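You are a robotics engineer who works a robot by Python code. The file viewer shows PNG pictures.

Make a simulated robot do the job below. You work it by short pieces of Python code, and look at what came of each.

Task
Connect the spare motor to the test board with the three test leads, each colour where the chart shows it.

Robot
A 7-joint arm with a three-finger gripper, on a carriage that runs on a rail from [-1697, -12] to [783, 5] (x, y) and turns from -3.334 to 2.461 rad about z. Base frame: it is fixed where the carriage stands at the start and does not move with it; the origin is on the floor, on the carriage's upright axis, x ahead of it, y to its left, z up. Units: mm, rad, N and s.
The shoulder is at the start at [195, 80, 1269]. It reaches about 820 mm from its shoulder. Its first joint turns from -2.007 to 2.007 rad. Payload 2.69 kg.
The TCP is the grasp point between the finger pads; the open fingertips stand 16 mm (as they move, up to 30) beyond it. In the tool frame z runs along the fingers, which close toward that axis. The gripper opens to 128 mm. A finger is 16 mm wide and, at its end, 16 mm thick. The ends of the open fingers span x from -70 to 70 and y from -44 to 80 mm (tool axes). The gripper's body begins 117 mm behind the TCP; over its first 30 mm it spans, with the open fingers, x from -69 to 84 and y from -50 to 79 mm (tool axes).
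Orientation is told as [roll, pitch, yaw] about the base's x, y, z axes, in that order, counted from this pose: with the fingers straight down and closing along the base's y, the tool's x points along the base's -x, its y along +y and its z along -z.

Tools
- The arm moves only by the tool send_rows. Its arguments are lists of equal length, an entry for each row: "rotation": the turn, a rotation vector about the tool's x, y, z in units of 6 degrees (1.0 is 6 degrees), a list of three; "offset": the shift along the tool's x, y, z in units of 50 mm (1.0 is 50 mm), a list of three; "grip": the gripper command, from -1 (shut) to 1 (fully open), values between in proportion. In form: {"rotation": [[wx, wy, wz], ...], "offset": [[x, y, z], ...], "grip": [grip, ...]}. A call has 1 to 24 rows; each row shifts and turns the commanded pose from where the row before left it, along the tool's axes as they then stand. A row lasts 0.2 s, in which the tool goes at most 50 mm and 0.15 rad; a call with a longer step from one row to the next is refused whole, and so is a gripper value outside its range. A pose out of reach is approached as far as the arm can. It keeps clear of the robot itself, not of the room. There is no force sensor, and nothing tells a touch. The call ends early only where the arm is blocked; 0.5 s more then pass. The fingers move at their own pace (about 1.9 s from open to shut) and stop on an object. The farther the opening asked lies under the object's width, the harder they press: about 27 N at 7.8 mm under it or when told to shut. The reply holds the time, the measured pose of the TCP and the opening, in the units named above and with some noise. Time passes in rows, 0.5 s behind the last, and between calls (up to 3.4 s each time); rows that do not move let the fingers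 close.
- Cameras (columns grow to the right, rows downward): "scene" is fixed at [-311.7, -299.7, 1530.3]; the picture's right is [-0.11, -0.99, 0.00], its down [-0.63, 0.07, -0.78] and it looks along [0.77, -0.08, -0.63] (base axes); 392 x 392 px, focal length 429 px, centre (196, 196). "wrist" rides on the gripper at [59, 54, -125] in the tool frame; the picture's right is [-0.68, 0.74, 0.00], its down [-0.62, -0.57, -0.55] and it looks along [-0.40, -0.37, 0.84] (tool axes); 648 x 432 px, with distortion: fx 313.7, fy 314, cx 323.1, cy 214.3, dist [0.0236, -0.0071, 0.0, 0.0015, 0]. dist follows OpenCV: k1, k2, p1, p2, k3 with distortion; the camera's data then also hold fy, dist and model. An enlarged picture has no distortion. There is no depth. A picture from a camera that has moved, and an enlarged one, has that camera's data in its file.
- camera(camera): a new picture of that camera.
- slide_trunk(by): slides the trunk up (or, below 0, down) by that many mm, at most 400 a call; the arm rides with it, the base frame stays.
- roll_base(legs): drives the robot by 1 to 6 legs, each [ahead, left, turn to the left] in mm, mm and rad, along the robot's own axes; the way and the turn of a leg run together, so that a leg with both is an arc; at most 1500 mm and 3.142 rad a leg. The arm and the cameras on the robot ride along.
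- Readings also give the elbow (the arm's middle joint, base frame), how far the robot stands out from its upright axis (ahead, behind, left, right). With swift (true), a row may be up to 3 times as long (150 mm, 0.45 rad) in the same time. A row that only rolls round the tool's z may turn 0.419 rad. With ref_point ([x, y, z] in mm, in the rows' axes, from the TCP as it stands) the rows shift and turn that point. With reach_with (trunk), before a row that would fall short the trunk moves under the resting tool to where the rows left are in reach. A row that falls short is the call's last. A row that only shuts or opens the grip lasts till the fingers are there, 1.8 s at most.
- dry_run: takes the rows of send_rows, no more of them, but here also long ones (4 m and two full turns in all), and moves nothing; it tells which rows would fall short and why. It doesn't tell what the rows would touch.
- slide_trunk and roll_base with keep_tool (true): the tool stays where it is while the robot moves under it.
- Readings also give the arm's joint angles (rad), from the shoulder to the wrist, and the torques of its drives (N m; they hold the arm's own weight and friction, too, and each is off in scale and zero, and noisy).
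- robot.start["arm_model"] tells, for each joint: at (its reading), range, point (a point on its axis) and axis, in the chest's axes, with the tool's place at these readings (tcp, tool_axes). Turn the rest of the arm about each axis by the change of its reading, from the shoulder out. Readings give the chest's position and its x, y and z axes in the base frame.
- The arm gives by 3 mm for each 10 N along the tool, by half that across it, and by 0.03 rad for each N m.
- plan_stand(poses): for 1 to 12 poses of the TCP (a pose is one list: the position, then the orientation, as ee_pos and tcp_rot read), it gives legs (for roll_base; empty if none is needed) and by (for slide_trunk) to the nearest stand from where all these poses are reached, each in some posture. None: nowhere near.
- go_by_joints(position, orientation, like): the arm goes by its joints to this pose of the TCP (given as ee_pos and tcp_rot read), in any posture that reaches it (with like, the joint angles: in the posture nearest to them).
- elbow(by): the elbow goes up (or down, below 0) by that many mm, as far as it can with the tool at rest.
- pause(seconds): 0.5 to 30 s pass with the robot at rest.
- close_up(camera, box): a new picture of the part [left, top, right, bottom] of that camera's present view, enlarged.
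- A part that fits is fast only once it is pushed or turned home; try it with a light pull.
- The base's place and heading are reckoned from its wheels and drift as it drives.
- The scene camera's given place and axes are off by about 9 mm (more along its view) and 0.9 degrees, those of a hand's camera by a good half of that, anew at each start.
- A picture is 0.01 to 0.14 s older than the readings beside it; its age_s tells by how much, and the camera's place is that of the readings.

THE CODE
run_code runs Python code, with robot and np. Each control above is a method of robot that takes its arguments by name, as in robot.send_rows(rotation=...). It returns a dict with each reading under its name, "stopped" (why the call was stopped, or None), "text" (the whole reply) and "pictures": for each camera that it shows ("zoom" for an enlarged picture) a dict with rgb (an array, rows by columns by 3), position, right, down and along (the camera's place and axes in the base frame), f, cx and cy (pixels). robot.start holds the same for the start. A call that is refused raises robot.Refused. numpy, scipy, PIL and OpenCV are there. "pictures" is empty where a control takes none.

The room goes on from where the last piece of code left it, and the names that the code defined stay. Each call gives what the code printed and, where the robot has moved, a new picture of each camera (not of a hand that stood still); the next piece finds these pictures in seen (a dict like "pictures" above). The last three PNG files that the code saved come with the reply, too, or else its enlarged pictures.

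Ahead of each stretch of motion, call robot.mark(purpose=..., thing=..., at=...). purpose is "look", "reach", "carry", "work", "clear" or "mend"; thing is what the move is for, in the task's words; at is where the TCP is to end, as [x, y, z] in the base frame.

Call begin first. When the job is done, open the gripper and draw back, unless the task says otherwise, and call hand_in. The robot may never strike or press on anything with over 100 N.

Request:
begin()

```text
The code runs in /workdir/runs/start0.
clock: 0.0
ee_pos: [603.1, 132.7, 1145.4]
tcp_rot: [0.002, 0.0, 0.0]
gripper_width: 128.0
joint angles: [-0.532, 0.401, 0.597, 1.475, -0.349, 1.26, -0.218]
joint torques: [-0.22, -0.32, -12.42, -1.18, 0.06, 0.17, 0.03]
elbow: [382.7, 106.7, 1504.6]
trunk travel left (down, up): [-906.0, 84.0]
robot x, y, heading: [1.7, 0.9, -0.003]
stands out: [994.0, 1907.0, 233.0, 219.0]
chest position: [-0.4, -0.5, 1289.0]
chest axes: [[1.0, 0.0, 0.0], [0.0, 1.0, 0.0], [0.0, 0.0, 1.0]]
at 0 s; pictures: scene, wrist
```

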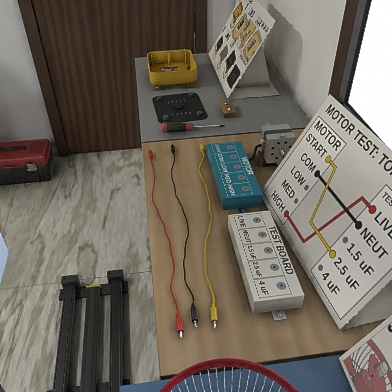

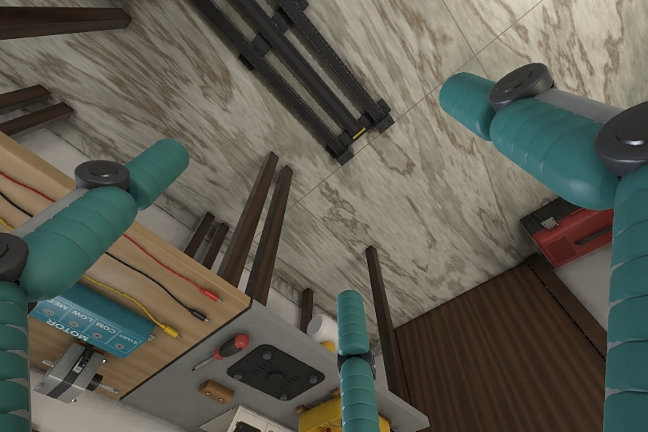

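```python
import json
from PIL import Image
def show(d):
    return {k:(v if k!='rgb' else v.shape) for k,v in d.items()}
for k,v in robot.start.items():
    if k=='pictures':
        for c,p in v.items(): print(c,show(p))
    else: print(k,v)
Z={}
for n,box in dict(chart=[255,90,392,330],motor=[190,125,290,225],board=[215,200,330,330]).items():
    r=robot.close_up(camera='scene',box=box)
    Z[n]=r['pictures']['zoom']; print(show(Z[n]))
    Image.fromarray(Z[n]['rgb']).save(n+'.png')
```

```text
stopped None
text clock: 0.0
ee_pos: [603.1, 132.7, 1145.4]
tcp_rot: [0.002, 0.0, 0.0]
gripper_width: 128.0
joint angles: [-0.532, 0.401, 0.597, 1.475, -0.349, 1.26, -0.218]
joint torques: [-0.22, -0.32, -12.42, -1.18, 0.06, 0.17, 0.03]
elbow: [382.7, 106.7, 1504.6]
trunk travel left (down, up): [-906.0, 84.0]
robot x, y, heading: [1.7, 0.9, -0.003]
stands out: [994.0, 1907.0, 233.0, 219.0]
chest position: [-0.4, -0.5, 1289.0]
chest axes: [[1.0, 0.0, 0.0], [0.0, 1.0, 0.0], [0.0, 0.0, 1.0]]
clock 0.0
ee_pos [603.1, 132.7, 1145.4]
tcp_rot [0.002, 0.0, 0.0]
gripper_width 128.0
joint angles [-0.532, 0.401, 0.597, 1.475, -0.349, 1.26, -0.218]
joint torques [-0.22, -0.32, -12.42, -1.18, 0.06, 0.17, 0.03]
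elbow [382.7, 106.7, 1504.6]
trunk travel left (down, up) [-906.0, 84.0]
robot x, y, heading [1.7, 0.9, -0.003]
stands out [994.0, 1907.0, 233.0, 219.0]
chest position [-0.4, -0.5, 1289.0]
chest axes [[1.0, 0.0, 0.0], [0.0, 1.0, 0.0], [0.0, 0.0, 1.0]]
scene {'position': array([-311.7, -299.7, 1530.3]), 'right': array([-0.1085, -0.9941,  0.    ]), 'down': array([-0.6258,  0.0683, -0.777 ]), 'along': array([ 0.7724, -0.0843, -0.6296]), 'f': 429.0, 'cx': 196.0, 'cy': 196.0, 'age_s': 0.118, 'rgb': (392, 392, 3)}
wrist {'position': array([ 543.9,  187.1, 1269.4]), 'right': array([6.756e-01, 7.373e-01, 6.000e-04]), 'down': array([ 0.6166, -0.5654,  0.5479]), 'along': array([ 0.4043, -0.3697, -0.8365]), 'f': 313.7, 'cx': 323.1, 'cy': 214.3, 'fy': 314.0, 'dist': array([ 0.0236, -0.0071,  0.    ,  0.0015,  0.    ]), 'model': 'radial', 'age_s': 0.093, 'rgb': (432, 648, 3)}
arm_model {'at': [-0.53233, 0.4009, 0.59638, 1.47463, -0.34959, 1.25978, -0.21799], 'range': [[-1.95477, 1.95477], [-2.35619, 2.35619], [-0.31416, 2.70526], [0.03491, 2.56563], [-2.86234, 2.86234], [-2.86234, 2.86234], [-3.00197, 3.00197]], 'point': [[60.0, 0.0, -100.0], [195.3, 79.7, -20.0], [195.3, 79.7, 0.0], [384.0, 104.7, 217.9], [465.6, 115.5, 213.0], [603.4, 133.7, 136.9], [603.4, 133.7, 66.9]], 'axis': [[0.0, 0.0, -1.0], [0.0, 0.0, -1.0], [-0.1311, 0.9914, 0.0], [-0.1311, 0.9914, 0.0], [0.8699, 0.1151, -0.4796], [0.1874, 0.8454, -0.5002], [0.0, 0.0, -1.0]], 'slides': [False, False, False, False, False, False, False], 'tcp': [603.4, 133.7, -143.1], 'tool_axes': [[-1.0, 0.0001, 0.0], [0.0001, 1.0, 0.0], [0.0, 0.0, -1.0]]}
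{'position': array([-311.7, -299.7, 1530.3]), 'right': array([-0.1085, -0.9941,  0.    ]), 'down': array([-0.6258,  0.0683, -0.777 ]), 'along': array([ 0.7724, -0.0843, -0.6296]), 'f': 700.6, 'cx': 71.9, 'cy': 173.1, 'age_s': 0.118, 'rgb': (392, 392, 3)}
{'position': array([-311.7, -299.7, 1530.3]), 'right': array([-0.1085, -0.9941,  0.    ]), 'down': array([-0.6258,  0.0683, -0.777 ]), 'along': array([ 0.7724, -0.0843, -0.6296]), 'f': 1681.5, 'cx': 23.5, 'cy': 278.3, 'age_s': 0.118, 'rgb': (392, 392, 3)}
{'position': array([-311.7, -299.7, 1530.3]), 'right': array([-0.1085, -0.9941,  0.    ]), 'down': array([-0.6258,  0.0683, -0.777 ]), 'along': array([ 0.7724, -0.0843, -0.6296]), 'f': 1293.5, 'cx': -34.7, 'cy': -12.1, 'age_s': 0.118, 'rgb': (392, 392, 3)}
at 0 s; pictures: chart.png, motor.png, board.png
```

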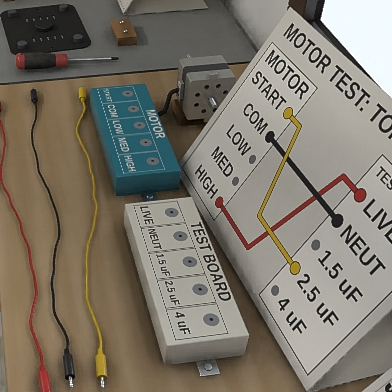

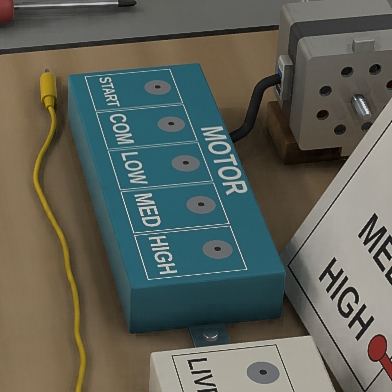

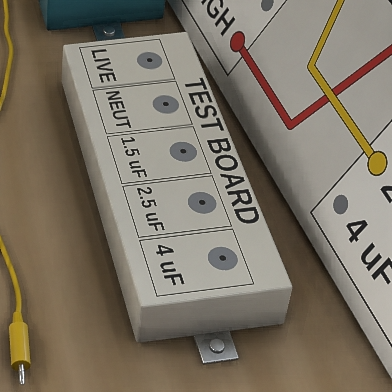

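```python
def zoom(cam,box,name,scale=2):
    r=robot.close_up(camera=cam,box=box)
    p=r['pictures']['zoom']; Z[name]=p
    im=Image.fromarray(p['rgb'])
    if scale!=1: im=im.resize((im.width*scale,im.height*scale),Image.BICUBIC)
    im.save(name+'.png')
    return p
zoom('scene',[262,125,392,305],'chart2')
zoom('scene',[165,285,230,350],'nearplugs')
zoom('scene',[143,120,213,190],'farplugs')
```

```text
at 0 s; pictures: chart2.png, nearplugs.png, farplugs.png
```

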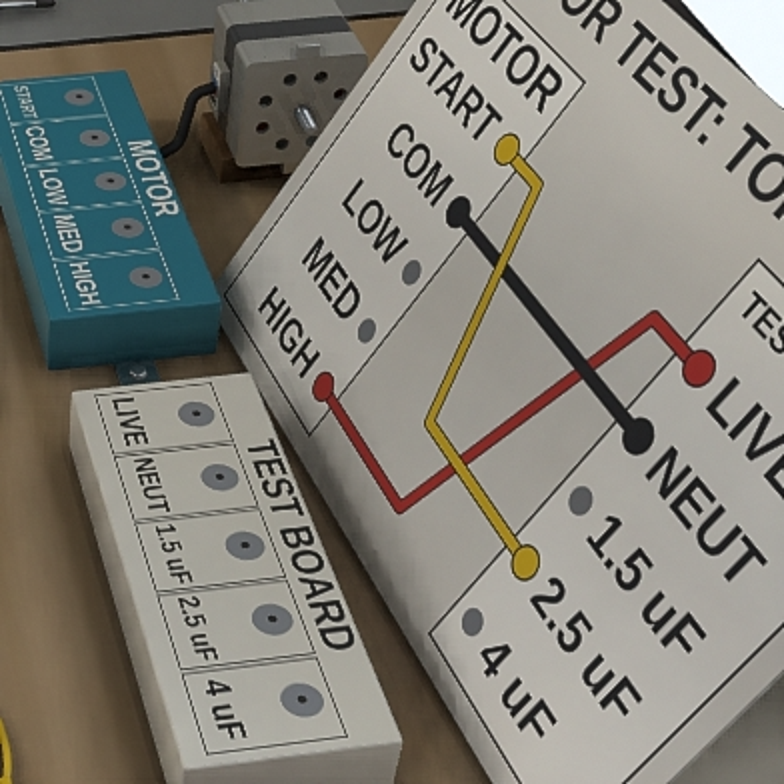

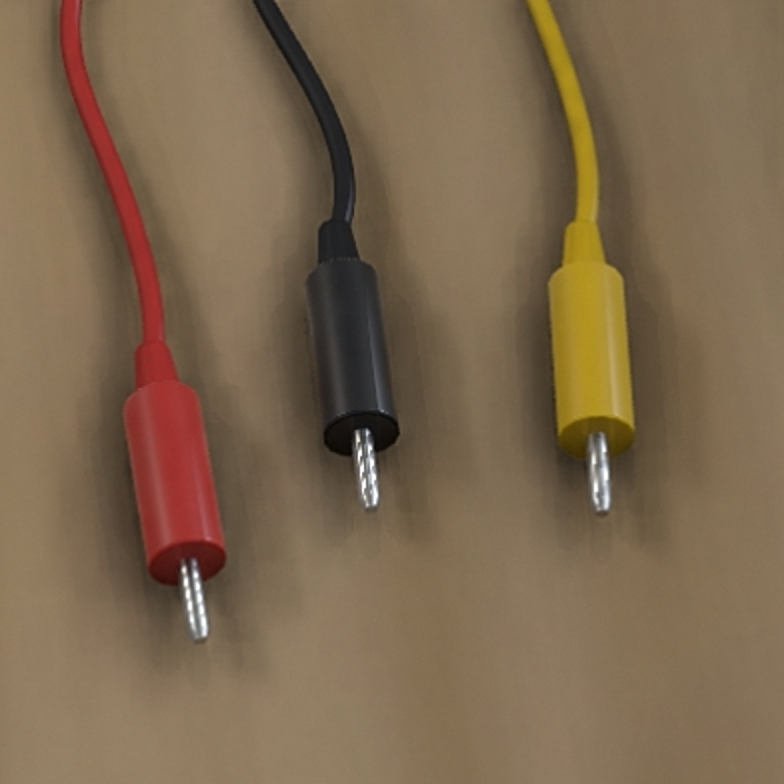

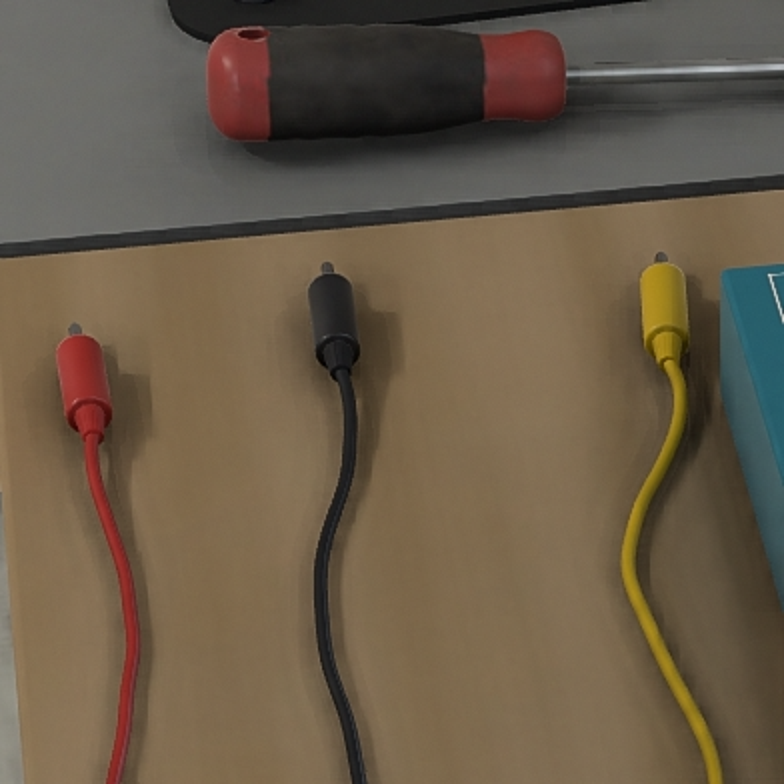

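```python
zoom('wrist',[140,265,245,355],'w_far')
zoom('wrist',[20,270,170,400],'w_motor')
zoom('wrist',[0,100,240,320],'w_finger')
for n in ['w_far','w_motor']: print(show(Z[n]))
```

```text
{'position': array([ 543.9,  187.1, 1269.4]), 'right': array([6.756e-01, 7.373e-01, 6.000e-04]), 'down': array([ 0.6166, -0.5654,  0.5479]), 'along': array([ 0.4043, -0.3697, -0.8365]), 'f': 1528.1, 'cx': 957.4, 'cy': -245.3, 'age_s': 0.093, 'rgb': (436, 648, 3)}
{'position': array([ 543.9,  187.1, 1269.4]), 'right': array([6.756e-01, 7.373e-01, 6.000e-04]), 'down': array([ 0.6166, -0.5654,  0.5479]), 'along': array([ 0.4043, -0.3697, -0.8365]), 'f': 1062.8, 'cx': 1088.6, 'cy': -186.3, 'age_s': 0.093, 'rgb': (436, 648, 3)}
at 0 s; pictures: w_far.png, w_motor.png, w_finger.png
```

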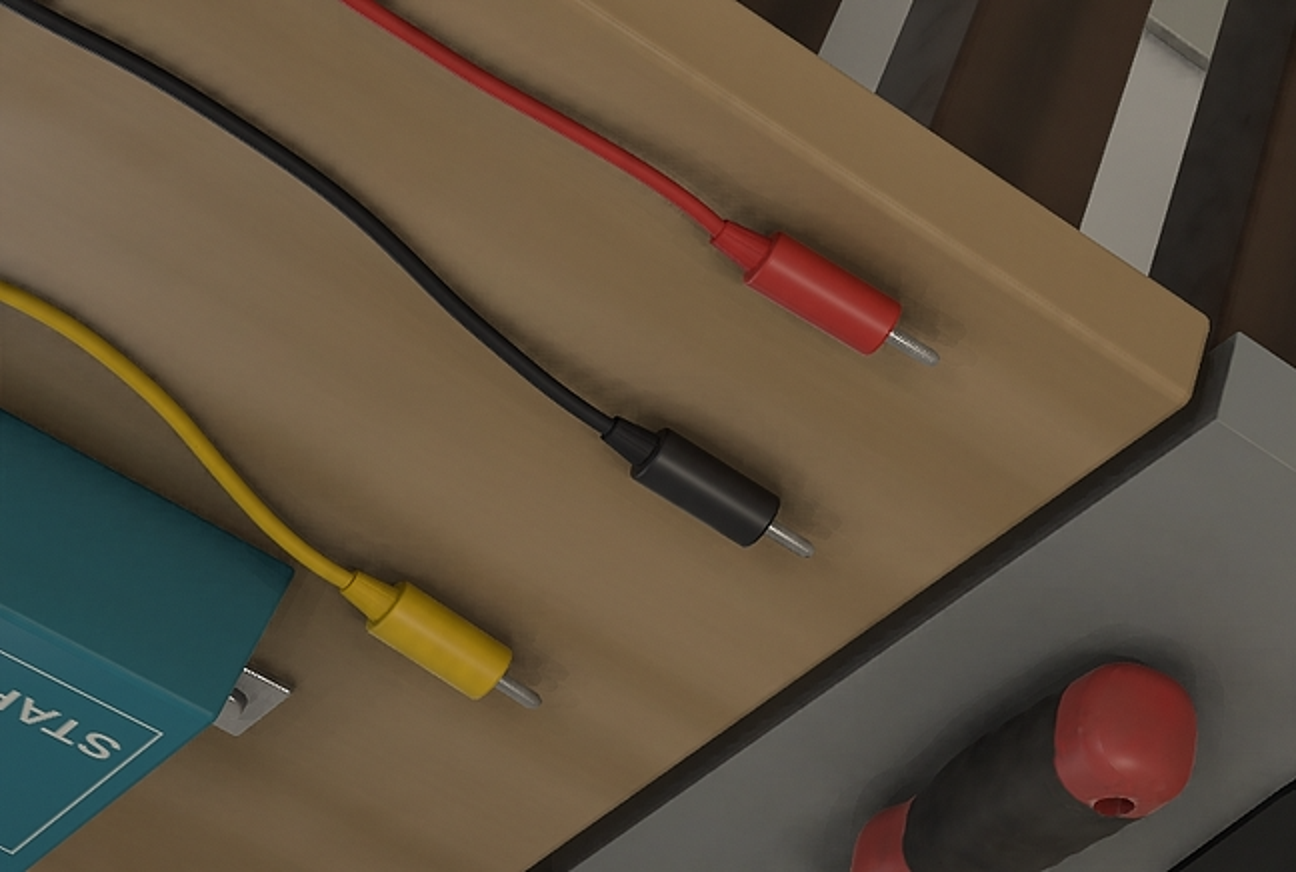

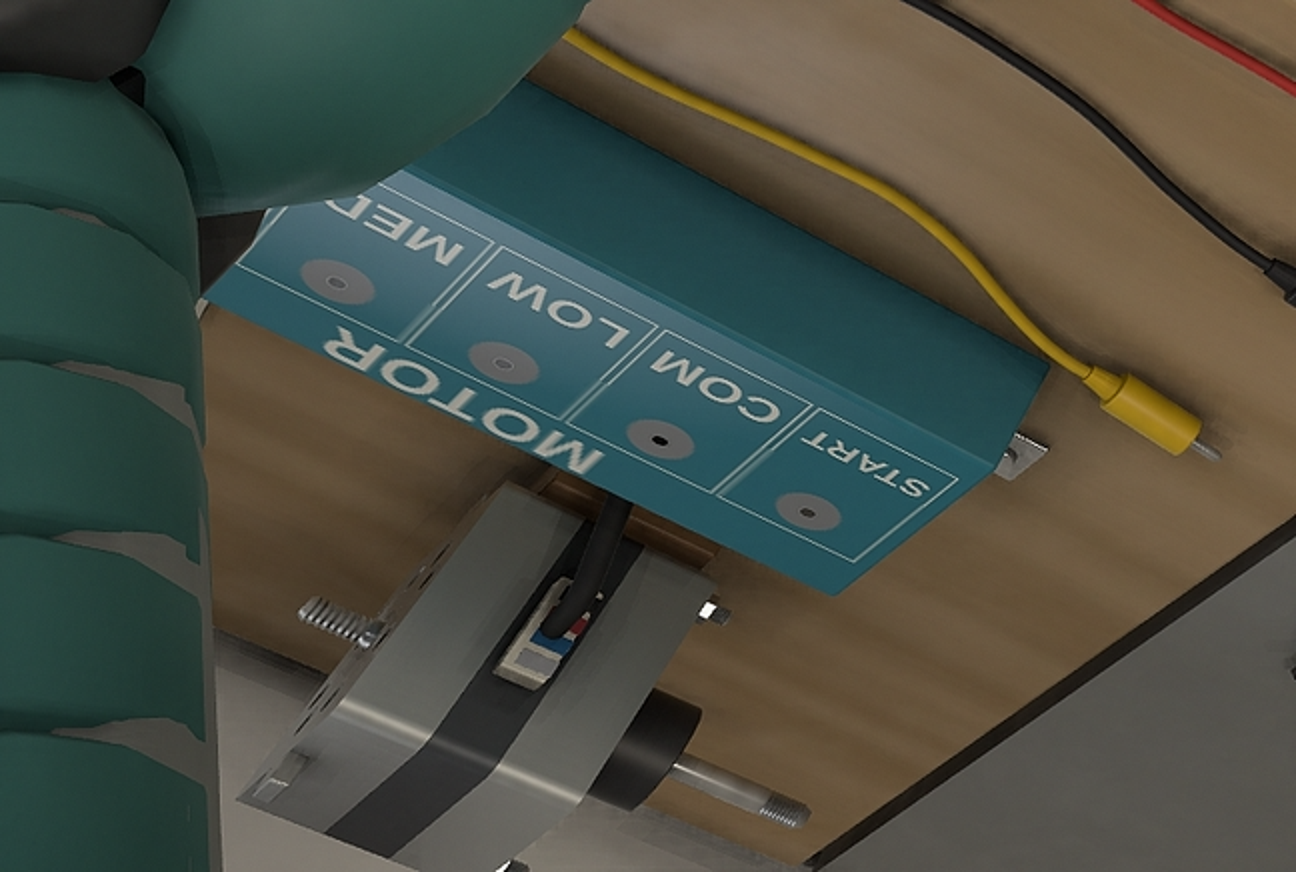

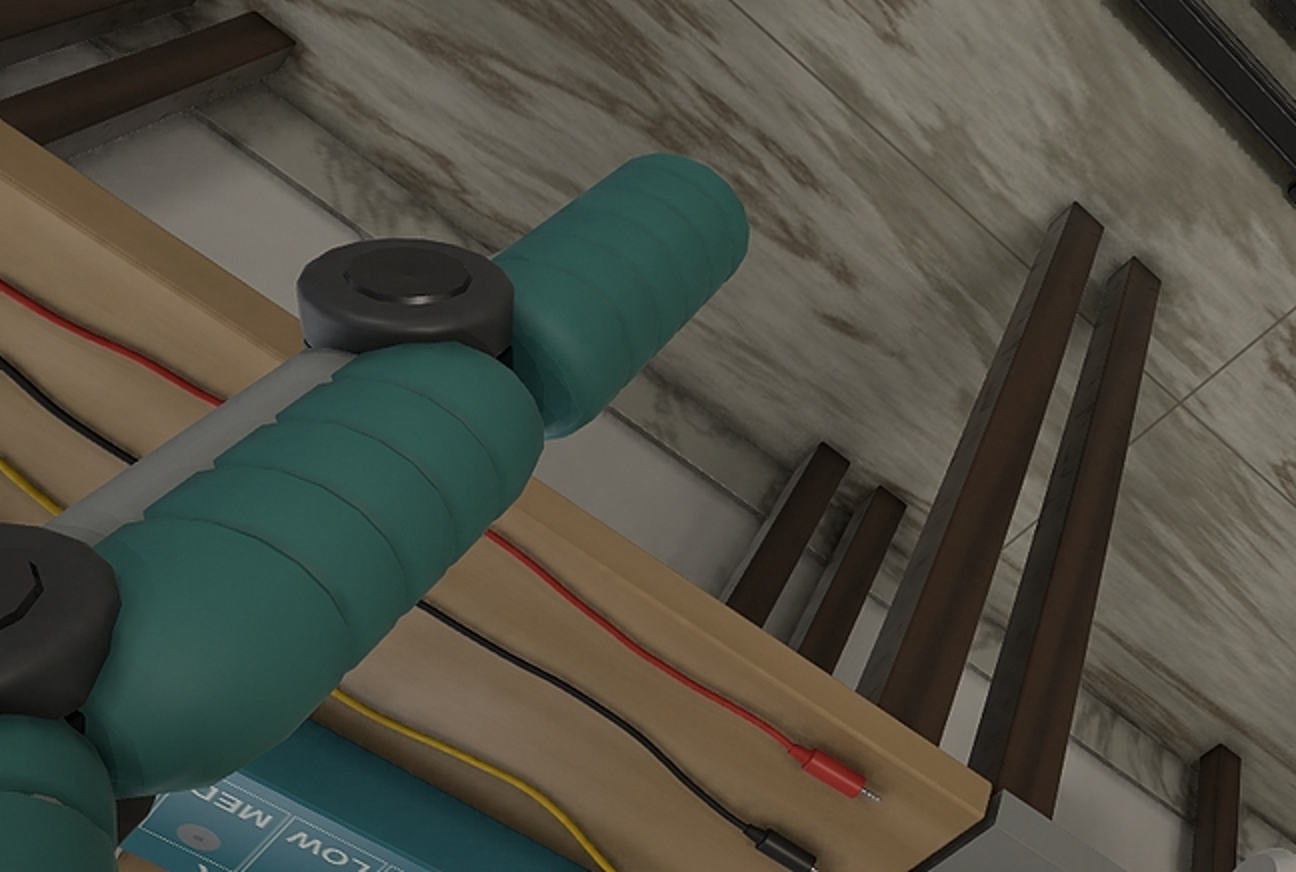

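```python
import cv2
from scipy.spatial.transform import Rotation as Rot
np.set_printoptions(precision=2,suppress=True,linewidth=160)
def ray(p,u,v,s=1):
    u=(u+0.5)/s-0.5; v=(v+0.5)/s-0.5
    if 'dist' in p:
        K=np.array([[p['f'],0,p['cx']],[0,p.get('fy',p['f']),p['cy']],[0,0,1]])
        x,y=cv2.undistortPoints(np.array([[[u,v]]],float),K,np.array(p['dist']))[0,0]
    else:
        x=(u-p['cx'])/p['f']; y=(v-p['cy'])/p['f']
    d=np.array(p['along'])+x*np.array(p['right'])+y*np.array(p['down'])
    return np.array(p['position'],float),d/np.linalg.norm(d)
def tri(rs):
    A=np.zeros((3,3));b=np.zeros(3)
    for o,d in rs:
        M=np.eye(3)-np.outer(d,d);A+=M;b+=M@o
    X=np.linalg.solve(A,b)
    return X,[round(float(np.linalg.norm(np.cross(X-o,d))),2) for o,d in rs]
def onz(r,z):
    o,d=r; return o+d*(z-o[2])/d[2]
def proj(p,X):
    v=np.array(X,float)-p['position']
    x=v@p['right']/(v@p['along']);y=v@p['down']/(v@p['along'])
    if 'dist' in p:
        k1,k2,p1,p2,k3=p['dist'];r2=x*x+y*y
        f=1+k1*r2+k2*r2*r2+k3*r2**3
        x,y=x*f+2*p1*x*y+p2*(r2+2*x*x),y*f+p1*(r2+2*y*y)+2*p2*x*y
    return np.array([p['cx']+p['f']*x,p['cy']+p.get('fy',p['f'])*y])
for n,a,b in [('red tip',(75,326),(936,359)),('blk tip',(327,265),(811,552)),('yel tip',(661,256),(538,702)),
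              ('red boot',(93,436),(718,232)),('blk boot',(342,370),(608,428)),('yel boot',(669,360),(349,583))]:
    print(n,*tri([ray(Z['farplugs'],*a,2),ray(Z['w_far'],*b,2)]))
for n,a,b in [('START',(157,87),(807,512)),('COM',(171,124),(659,440)),('LOW',(185,163),(503,363)),('MED',(201,204),(337,282)),
              ('corner',(70,74),(993,467)),('corner2',(198,64),(835,595))]:
    print(n,*tri([ray(Z['motor'],*a,1),ray(Z['w_motor'],*b,2)]))
```

```text
red tip [ 763.56 -281.18  846.31] [2.64, 2.64]
blk tip [ 782.61 -348.22  847.72] [1.78, 1.78]
yel tip [ 773.78 -436.14  848.28] [0.17, 0.17]
red boot [ 712.9  -284.47  845.35] [2.6, 2.6]
blk boot [ 731.81 -348.57  846.92] [1.2, 1.2]
yel boot [ 723.65 -432.09  847.83] [0.18, 0.18]
START [ 688.37 -504.2   880.85] [1.13, 1.13]
COM [ 642.34 -506.1   879.61] [1.24, 1.24]
LOW [ 596.2  -507.33  878.58] [1.47, 1.47]
MED [ 550.1  -509.2   877.63] [1.91, 1.91]
corner [ 715.03 -445.27  879.38] [0.87, 0.87]
corner2 [ 715.93 -539.09  880.32] [1.42, 1.42]
at 0 s; pictures: none, as the robot has not moved
```

```python
S=robot.start['pictures']['scene']; W0=robot.start['pictures']['wrist']
print('HIGH',onz(ray(Z['motor'],217,249),878))
for n,a in [('LIVE',(149,60)),('NEUT',(165,104)),('1.5',(183,151)),('2.5',(202,202)),('4',(222,258)),('c1',(63,45)),('c2',(186,32)),('c3',(138,306)),('c4',(291,287))]:
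    print(n,[onz(ray(Z['board'],*a),z) for z in (875,880)])
for n,a in [('red tip',(200,638)),('red face',(187,562)),('red boot',(153,343)),('blk tip',(371,507)),('blk face',(361,433)),('blk boot',(338,222)),('yel tip',(601,511)),('yel face',(596,435)),('yel boot',(585,224)),('yL',(554,360)),('yR',(630,355))]:
    print(n,onz(ray(Z['nearplugs'],*a,2),843))
# plug size
for n,a in [('tip',(938,360)),('face',(886,331)),('back',(764,260)),('boot',(718,232))]:
    print(n,onz(ray(Z['w_far'],*a,2),846))
o,d1=ray(Z['w_far'],840,268,2);o,d2=ray(Z['w_far'],808,322,2)
print('dia',np.linalg.norm(d1-d2)*np.linalg.norm(o-np.array([740,-283,846])))
# chart
for n,a in [('chart bl',(265,188)),('chart br',(341,329)),('chart back',(392,314)),('table c',(147,143)),('table c2',(160,379))]:
    print(n,onz(ray(S,*a),838))
im=Image.fromarray(S['rgb']).resize((1176,1176),Image.BICUBIC); im.save('s.png')
zoom('wrist',[420,40,648,260],'w_f2')
zoom('wrist',[300,280,420,432],'w_f3')
```

```text
HIGH [ 504.46 -511.35  878.  ]
LIVE [array([ 391.51, -515.57,  875.  ]), array([ 386.15, -513.92,  880.  ])]
NEUT [array([ 343.73, -516.76,  875.  ]), array([ 338.73, -515.1 ,  880.  ])]
1.5 [array([ 296.46, -518.56,  875.  ]), array([ 291.82, -516.89,  880.  ])]
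2.5 [array([ 249.18, -520.01,  875.  ]), array([ 244.9 , -518.33,  880.  ])]
4 [array([ 201.55, -520.92,  875.  ]), array([ 197.63, -519.24,  880.  ])]
c1 [array([ 415.34, -454.05,  875.  ]), array([ 409.79, -452.87,  880.  ])]
c2 [array([ 419.97, -550.98,  875.  ]), array([ 414.39, -549.07,  880.  ])]
c3 [array([ 170.6 , -459.58,  875.  ]), array([ 166.92, -458.36,  880.  ])]
c4 [array([ 174.45, -557.86,  875.  ]), array([ 170.74, -555.89,  880.  ])]
red tip [ 129.52 -321.55  843.  ]
red face [ 142.71 -320.66  843.  ]
red boot [ 182.65 -318.51  843.  ]
blk tip [ 149.26 -349.47  843.  ]
blk face [ 162.6  -349.36  843.  ]
blk boot [ 202.52 -349.9   843.  ]
yel tip [ 144.73 -384.41  843.  ]
yel face [ 158.28 -385.57  843.  ]
yel boot [ 197.82 -389.43  843.  ]
yL [ 172.65 -380.95  843.  ]
yR [ 172.27 -392.97  843.  ]
tip [ 766.51 -284.84  846.  ]
face [ 754.17 -285.68  846.  ]
back [ 725.46 -286.92  846.  ]
boot [ 714.7 -287.1  846. ]
dia 11.574592544512093
chart bl [ 551.12 -575.97  838.  ]
chart br [ 119.13 -617.13  838.  ]
chart back [ 140.38 -726.33  838.  ]
table c [ 806.79 -272.7   838.  ]
table c2 [  58.96 -279.35  838.  ]
at 0 s; pictures: s.png, w_f2.png, w_f3.png
```

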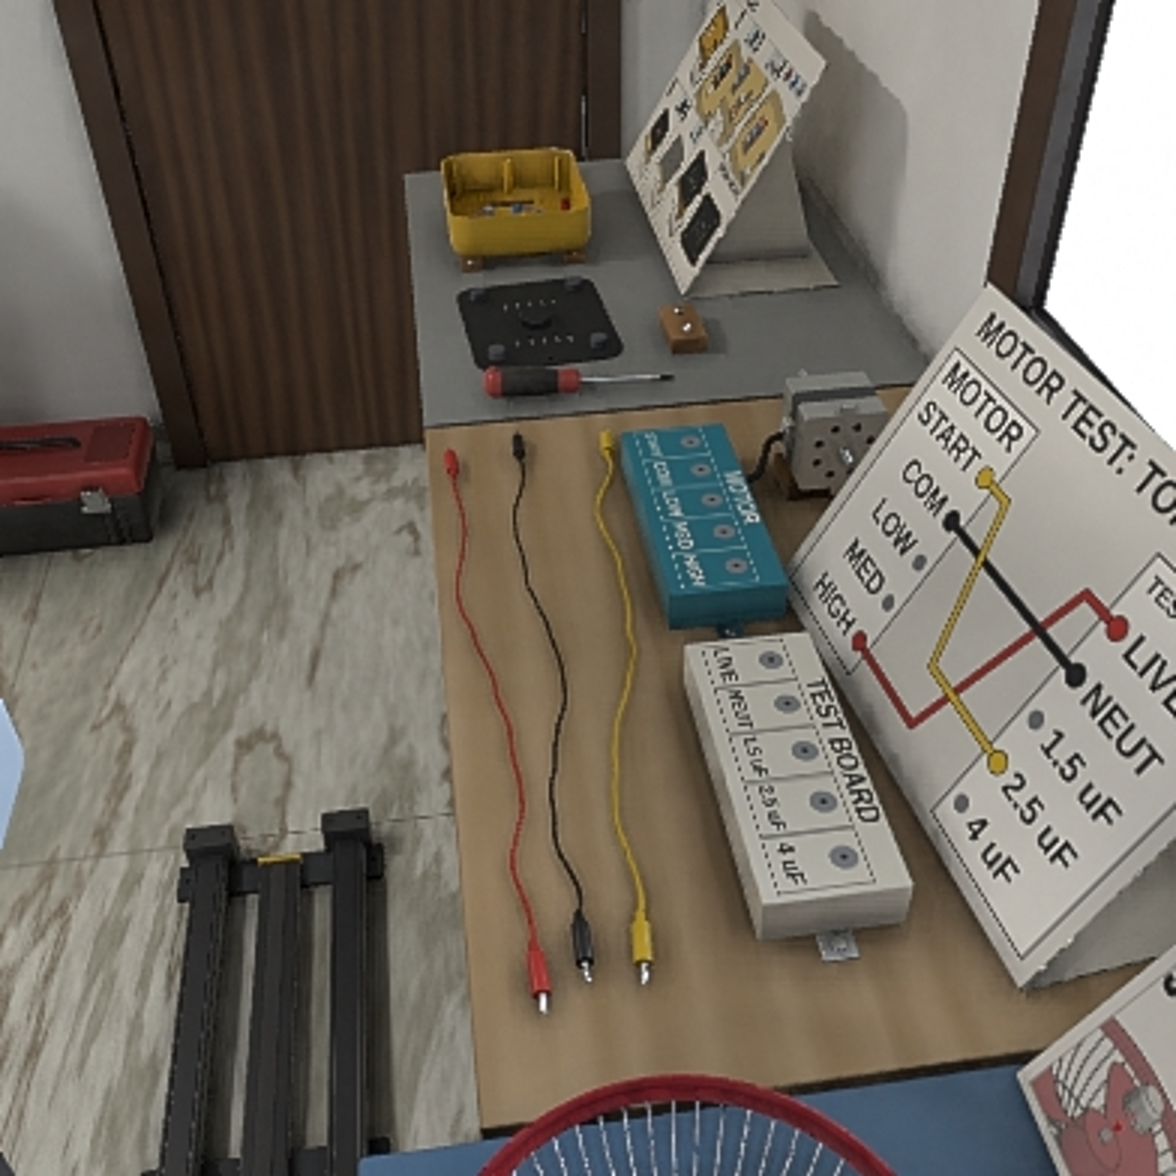

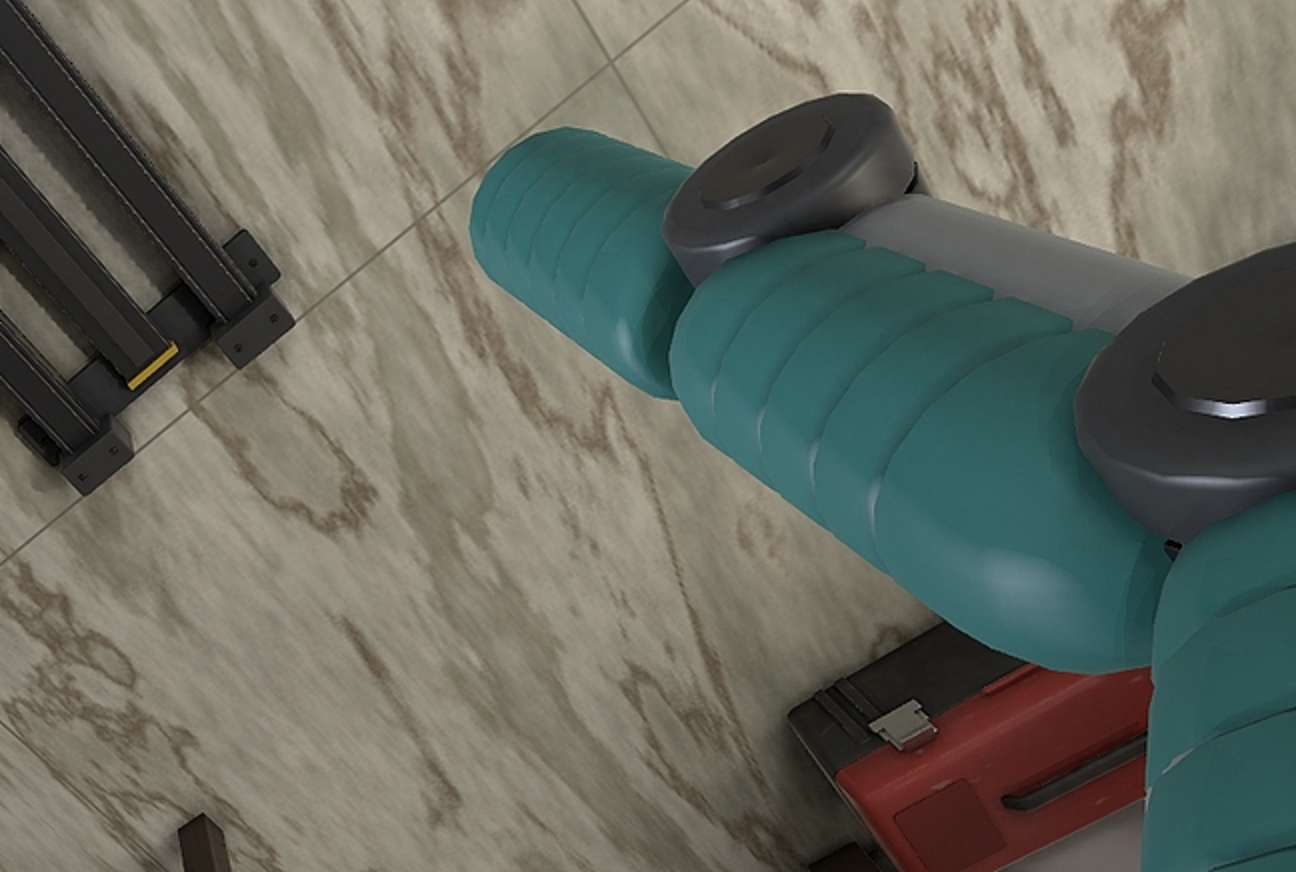

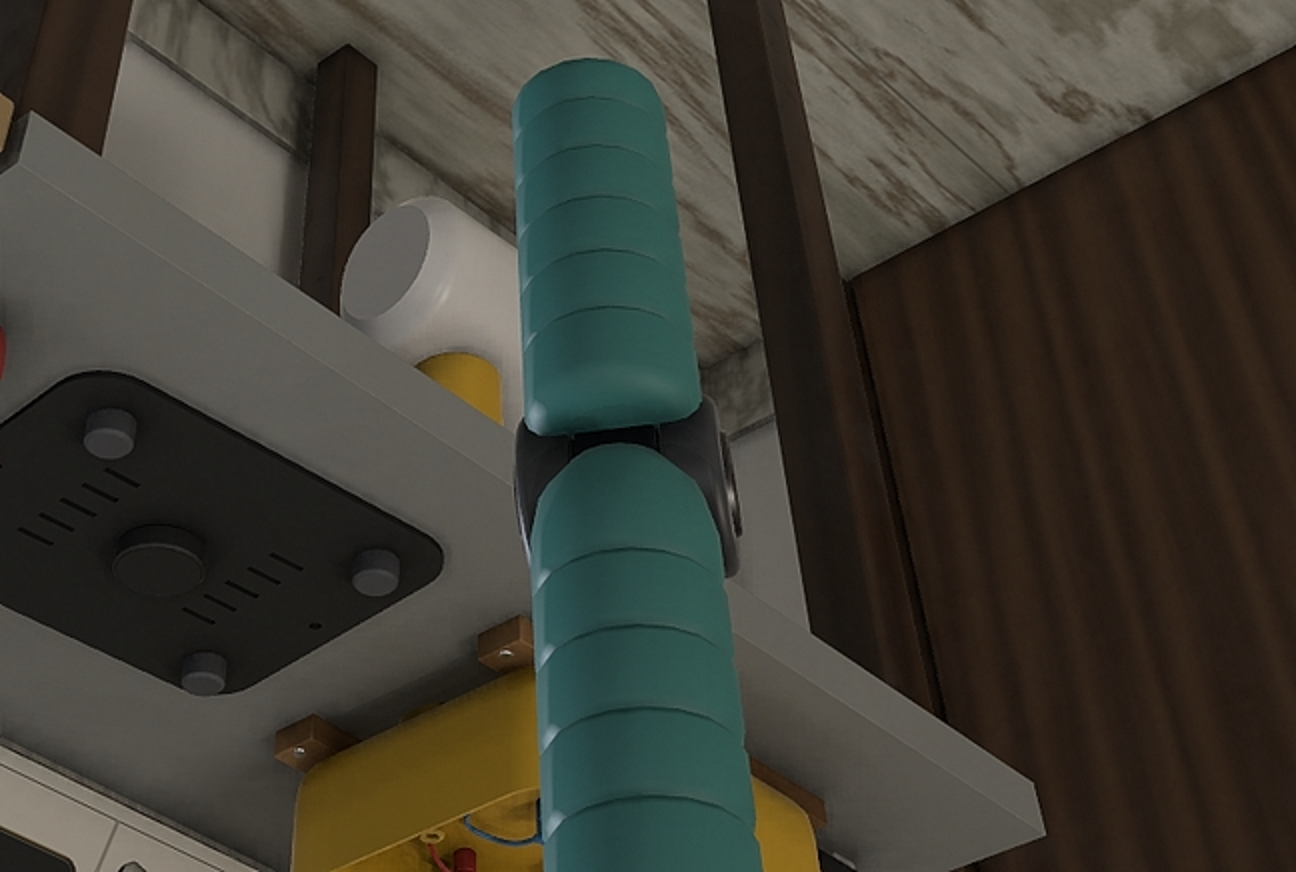

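```python
RD=np.diag([-1.,1,-1])
def R_of(rpy): return Rot.from_euler('xyz',rpy).as_matrix()@RD
def rpy_of(R): return Rot.from_matrix(R@RD.T).as_euler('xyz')
P0=np.array(robot.start['ee_pos']);R0=R_of(robot.start['tcp_rot'])
def toolray(r,P,R): return R.T@(r[0]-P),R.T@r[1]
def fplane(r,az,off):
    e=np.array([np.cos(az),np.sin(az),0]);n=np.array([np.sin(az),-np.cos(az),0])
    o,d=r;t=(off-o@n)/(d@n);X=o+t*d
    return np.array([X@e,X[2]])
a90,a330,a210=np.radians([90,-30,210])
for off in (9,11,13):
    print(off,'dist joint',fplane(toolray(ray(Z['w_f2'],767,162,2),P0,R0),a90,off),'knuckle',fplane(toolray(ray(Z['w_f2'],1245,335,2),P0,R0),a90,off),
      'dist joint b',fplane(toolray(ray(Z['w_finger'],408,271,2),P0,R0),a330,-off))
print('tip',fplane(toolray(ray(Z['w_f2'],540,195,2),P0,R0),a90,0),fplane(toolray(ray(Z['w_finger'],675,228,2),P0,R0),a330,0))
print(R0.T@(W0['position']-P0),R0.T@W0['right'],R0.T@W0['down'],R0.T@W0['along'])
AM=robot.start['arm_model']
AT=np.array(AM['at']);PT=np.array(AM['point']);AX=np.array(AM['axis']);RG=np.array(AM['range'])
AX=AX/np.linalg.norm(AX,axis=1)[:,None]
def fk(q,chest):
    R=np.eye(3);t=np.zeros(3);pts=[];axs=[]
    for i in range(7):
        pts.append(R@PT[i]+t+chest);axs.append(R@AX[i])
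        Ri=Rot.from_rotvec(AX[i]*(q[i]-AT[i])).as_matrix()
        t=R@(PT[i]-Ri@PT[i])+t;R=R@Ri
    return R@np.array(AM['tcp'])+t+chest,R@np.array(AM['tool_axes']).T,np.array(pts),np.array(axs)
print(fk(AT,np.array([0,0,1289.]))[:2])
print([m for m in dir(robot) if not m.startswith('_')])
im=Image.fromarray(W0['rgb']).resize((1296,864),Image.BICUBIC); im.save('w.png')
```

```text
9 dist joint [ 82.92 -26.76] knuckle [ 83.5  -68.17] dist joint b [ 83.16 -23.18]
11 dist joint [ 81.8  -30.63] knuckle [ 82.35 -70.39] dist joint b [ 81.42 -26.15]
13 dist joint [ 80.67 -34.5 ] knuckle [ 81.2  -72.61] dist joint b [ 79.67 -29.11]
tip [76.24 15.94] [74.15 12.84]
[  59.2    54.65 -123.89] [-0.68  0.74  0.  ] [-0.62 -0.56 -0.55] [-0.4  -0.37  0.84]
(array([ 603.4,  133.7, 1145.9]), array([[-1.,  0.,  0.],
       [ 0.,  1.,  0.],
       [ 0.,  0., -1.]]))
['Refused', 'start']
at 0 s; pictures: w.png
```

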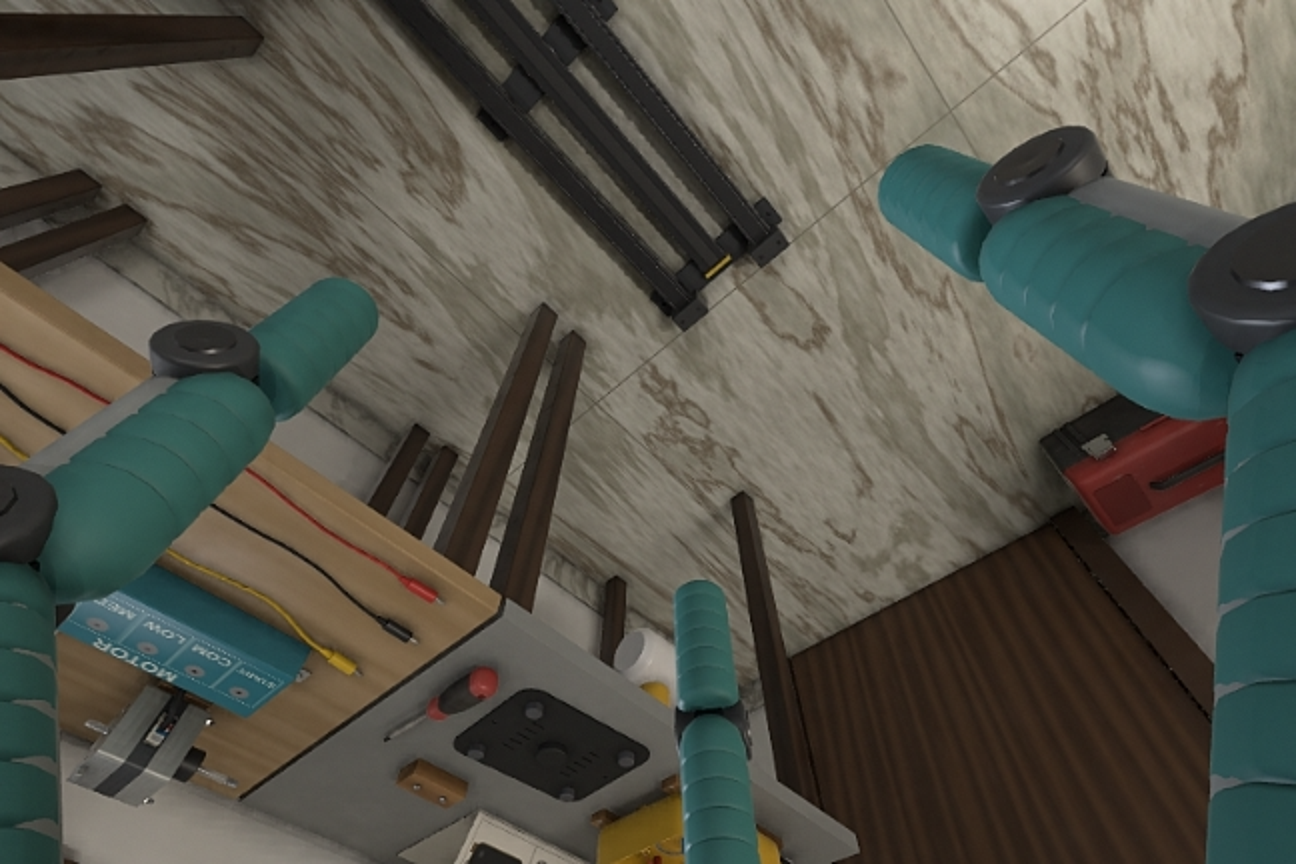

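```python
from scipy.optimize import least_squares
UP=np.array([0,0,1.])
# grip frame (a,o,z) in tool axes: o = toward the odd finger
GT=np.array([[np.cos(np.radians(-120)),np.sin(np.radians(-120)),0],[np.cos(np.radians(-30)),np.sin(np.radians(-30)),0],[0,0,1]]).T
def Rgrip(p,u,al):
    p=np.array(p,float);p/=np.linalg.norm(p);u=np.array(u,float);u=u-p*(u@p);u/=np.linalg.norm(u)
    al=np.radians(al);z=np.cos(al)*p-np.sin(al)*u;o=np.sin(al)*p+np.cos(al)*u
    return np.array([np.cross(o,z),o,z]).T@GT.T
PINCH=GT@np.array([0,-8.1,20.])
def hdir(deg): return np.array([np.cos(np.radians(deg)),np.sin(np.radians(deg)),0])
def ik(P,R,chest,q0,it=60,w=0.02):
    q=np.array(q0,float)
    for k in range(it):
        p,Rr,pts,axs=fk(q,chest)
        e=np.r_[P-p,300*Rot.from_matrix(R@Rr.T).as_rotvec()]
        if np.linalg.norm(e)<0.05: break
        J=np.vstack([np.cross(axs,p-pts).T,300*axs.T])
        dq=J.T@np.linalg.solve(J@J.T+25*np.eye(6),e)
        m=np.abs(dq).max()
        if m>0.3:dq*=0.3/m
        q=np.clip(q+dq,RG[:,0]+0.02,RG[:,1]-0.02)
    return q,np.linalg.norm(e)
AL=30
def posefor(pt,p,u,al=AL):
    R=Rgrip(p,u,al);return np.array(pt,float)-R@PINCH,R
POS={'rF':posefor([731,-285,848],[1,0,0],UP),'HIGH':posefor([504,-511,903],-UP,hdir(75)),
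 'rN':posefor([167,-320,848],[-1,0,0],UP),'LIVE':posefor([390,-515,903],-UP,hdir(100)),
 'kF':posefor([746,-348,848],[1,0,0],UP),'COM':posefor([642,-506,903],-UP,hdir(75)),
 'kN':posefor([187,-350,848],[-1,0,0],UP),'NEUT':posefor([342,-516,903],-UP,hdir(100)),
 'yF':posefor([738,-434,848],[1,0,0],UP,70),'START':posefor([688,-504,903],-UP,hdir(75)),
 'yN':posefor([183,-387,848],[-1,0,0],UP),'2.5':posefor([247,-519,903],-UP,hdir(100))}
rng=np.random.default_rng(0)
def sols(P,R,chest,n=25):
    out=[]
    for i in range(n):
        q,e=ik(P,R,chest,RG[:,0]+(RG[:,1]-RG[:,0])*rng.random(7))
        if e<0.5: out.append(q)
    return out
for k,(P,R) in POS.items(): print(k,P,rpy_of(R),'wrist',P-280*R[:,2])
r=robot.plan_stand(poses=[list(P)+list(rpy_of(R)) for P,R in POS.values()]);print(r['text'])
```

```text
rF [ 717.73 -285.    865.01] [-0.71  0.85  2.28] wrist [ 475.24 -285.   1005.01]
HIGH [ 508.4  -494.56  916.27] [ 0.28 -0.45 -2.42] wrist [ 544.64 -359.34 1158.76]
rN [ 180.27 -320.    865.01] [-0.71  0.85 -0.86] wrist [ 422.76 -320.   1005.01]
LIVE [ 387.05 -498.24  916.27] [ 0.28 -0.45 -1.98] wrist [ 362.73 -360.37 1158.76]
kF [ 732.73 -348.    865.01] [-0.71  0.85  2.28] wrist [ 490.24 -348.   1005.01]
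COM [ 646.4  -489.56  916.27] [ 0.28 -0.45 -2.42] wrist [ 682.64 -354.34 1158.76]
kN [ 200.27 -350.    865.01] [-0.71  0.85 -0.86] wrist [ 442.76 -350.   1005.01]
NEUT [ 339.05 -499.24  916.27] [ 0.28 -0.45 -1.98] wrist [ 314.73 -361.37 1158.76]
yF [ 738.77 -434.    869.56] [-0.18  0.3   2.59] wrist [ 643.01 -434.   1132.68]
START [ 692.4  -487.56  916.27] [ 0.28 -0.45 -2.42] wrist [ 728.64 -352.34 1158.76]
yN [ 196.27 -387.    865.01] [-0.71  0.85 -0.86] wrist [ 438.76 -387.   1005.01]
2.5 [ 244.05 -502.24  916.27] [ 0.28 -0.45 -1.98] wrist [ 219.73 -364.37 1158.76]
legs: [[230.2, 1.6, 0.0], [0.0, 0.0, -0.524]]
by: -100.0
at 0 s; pictures: scene, wrist
```

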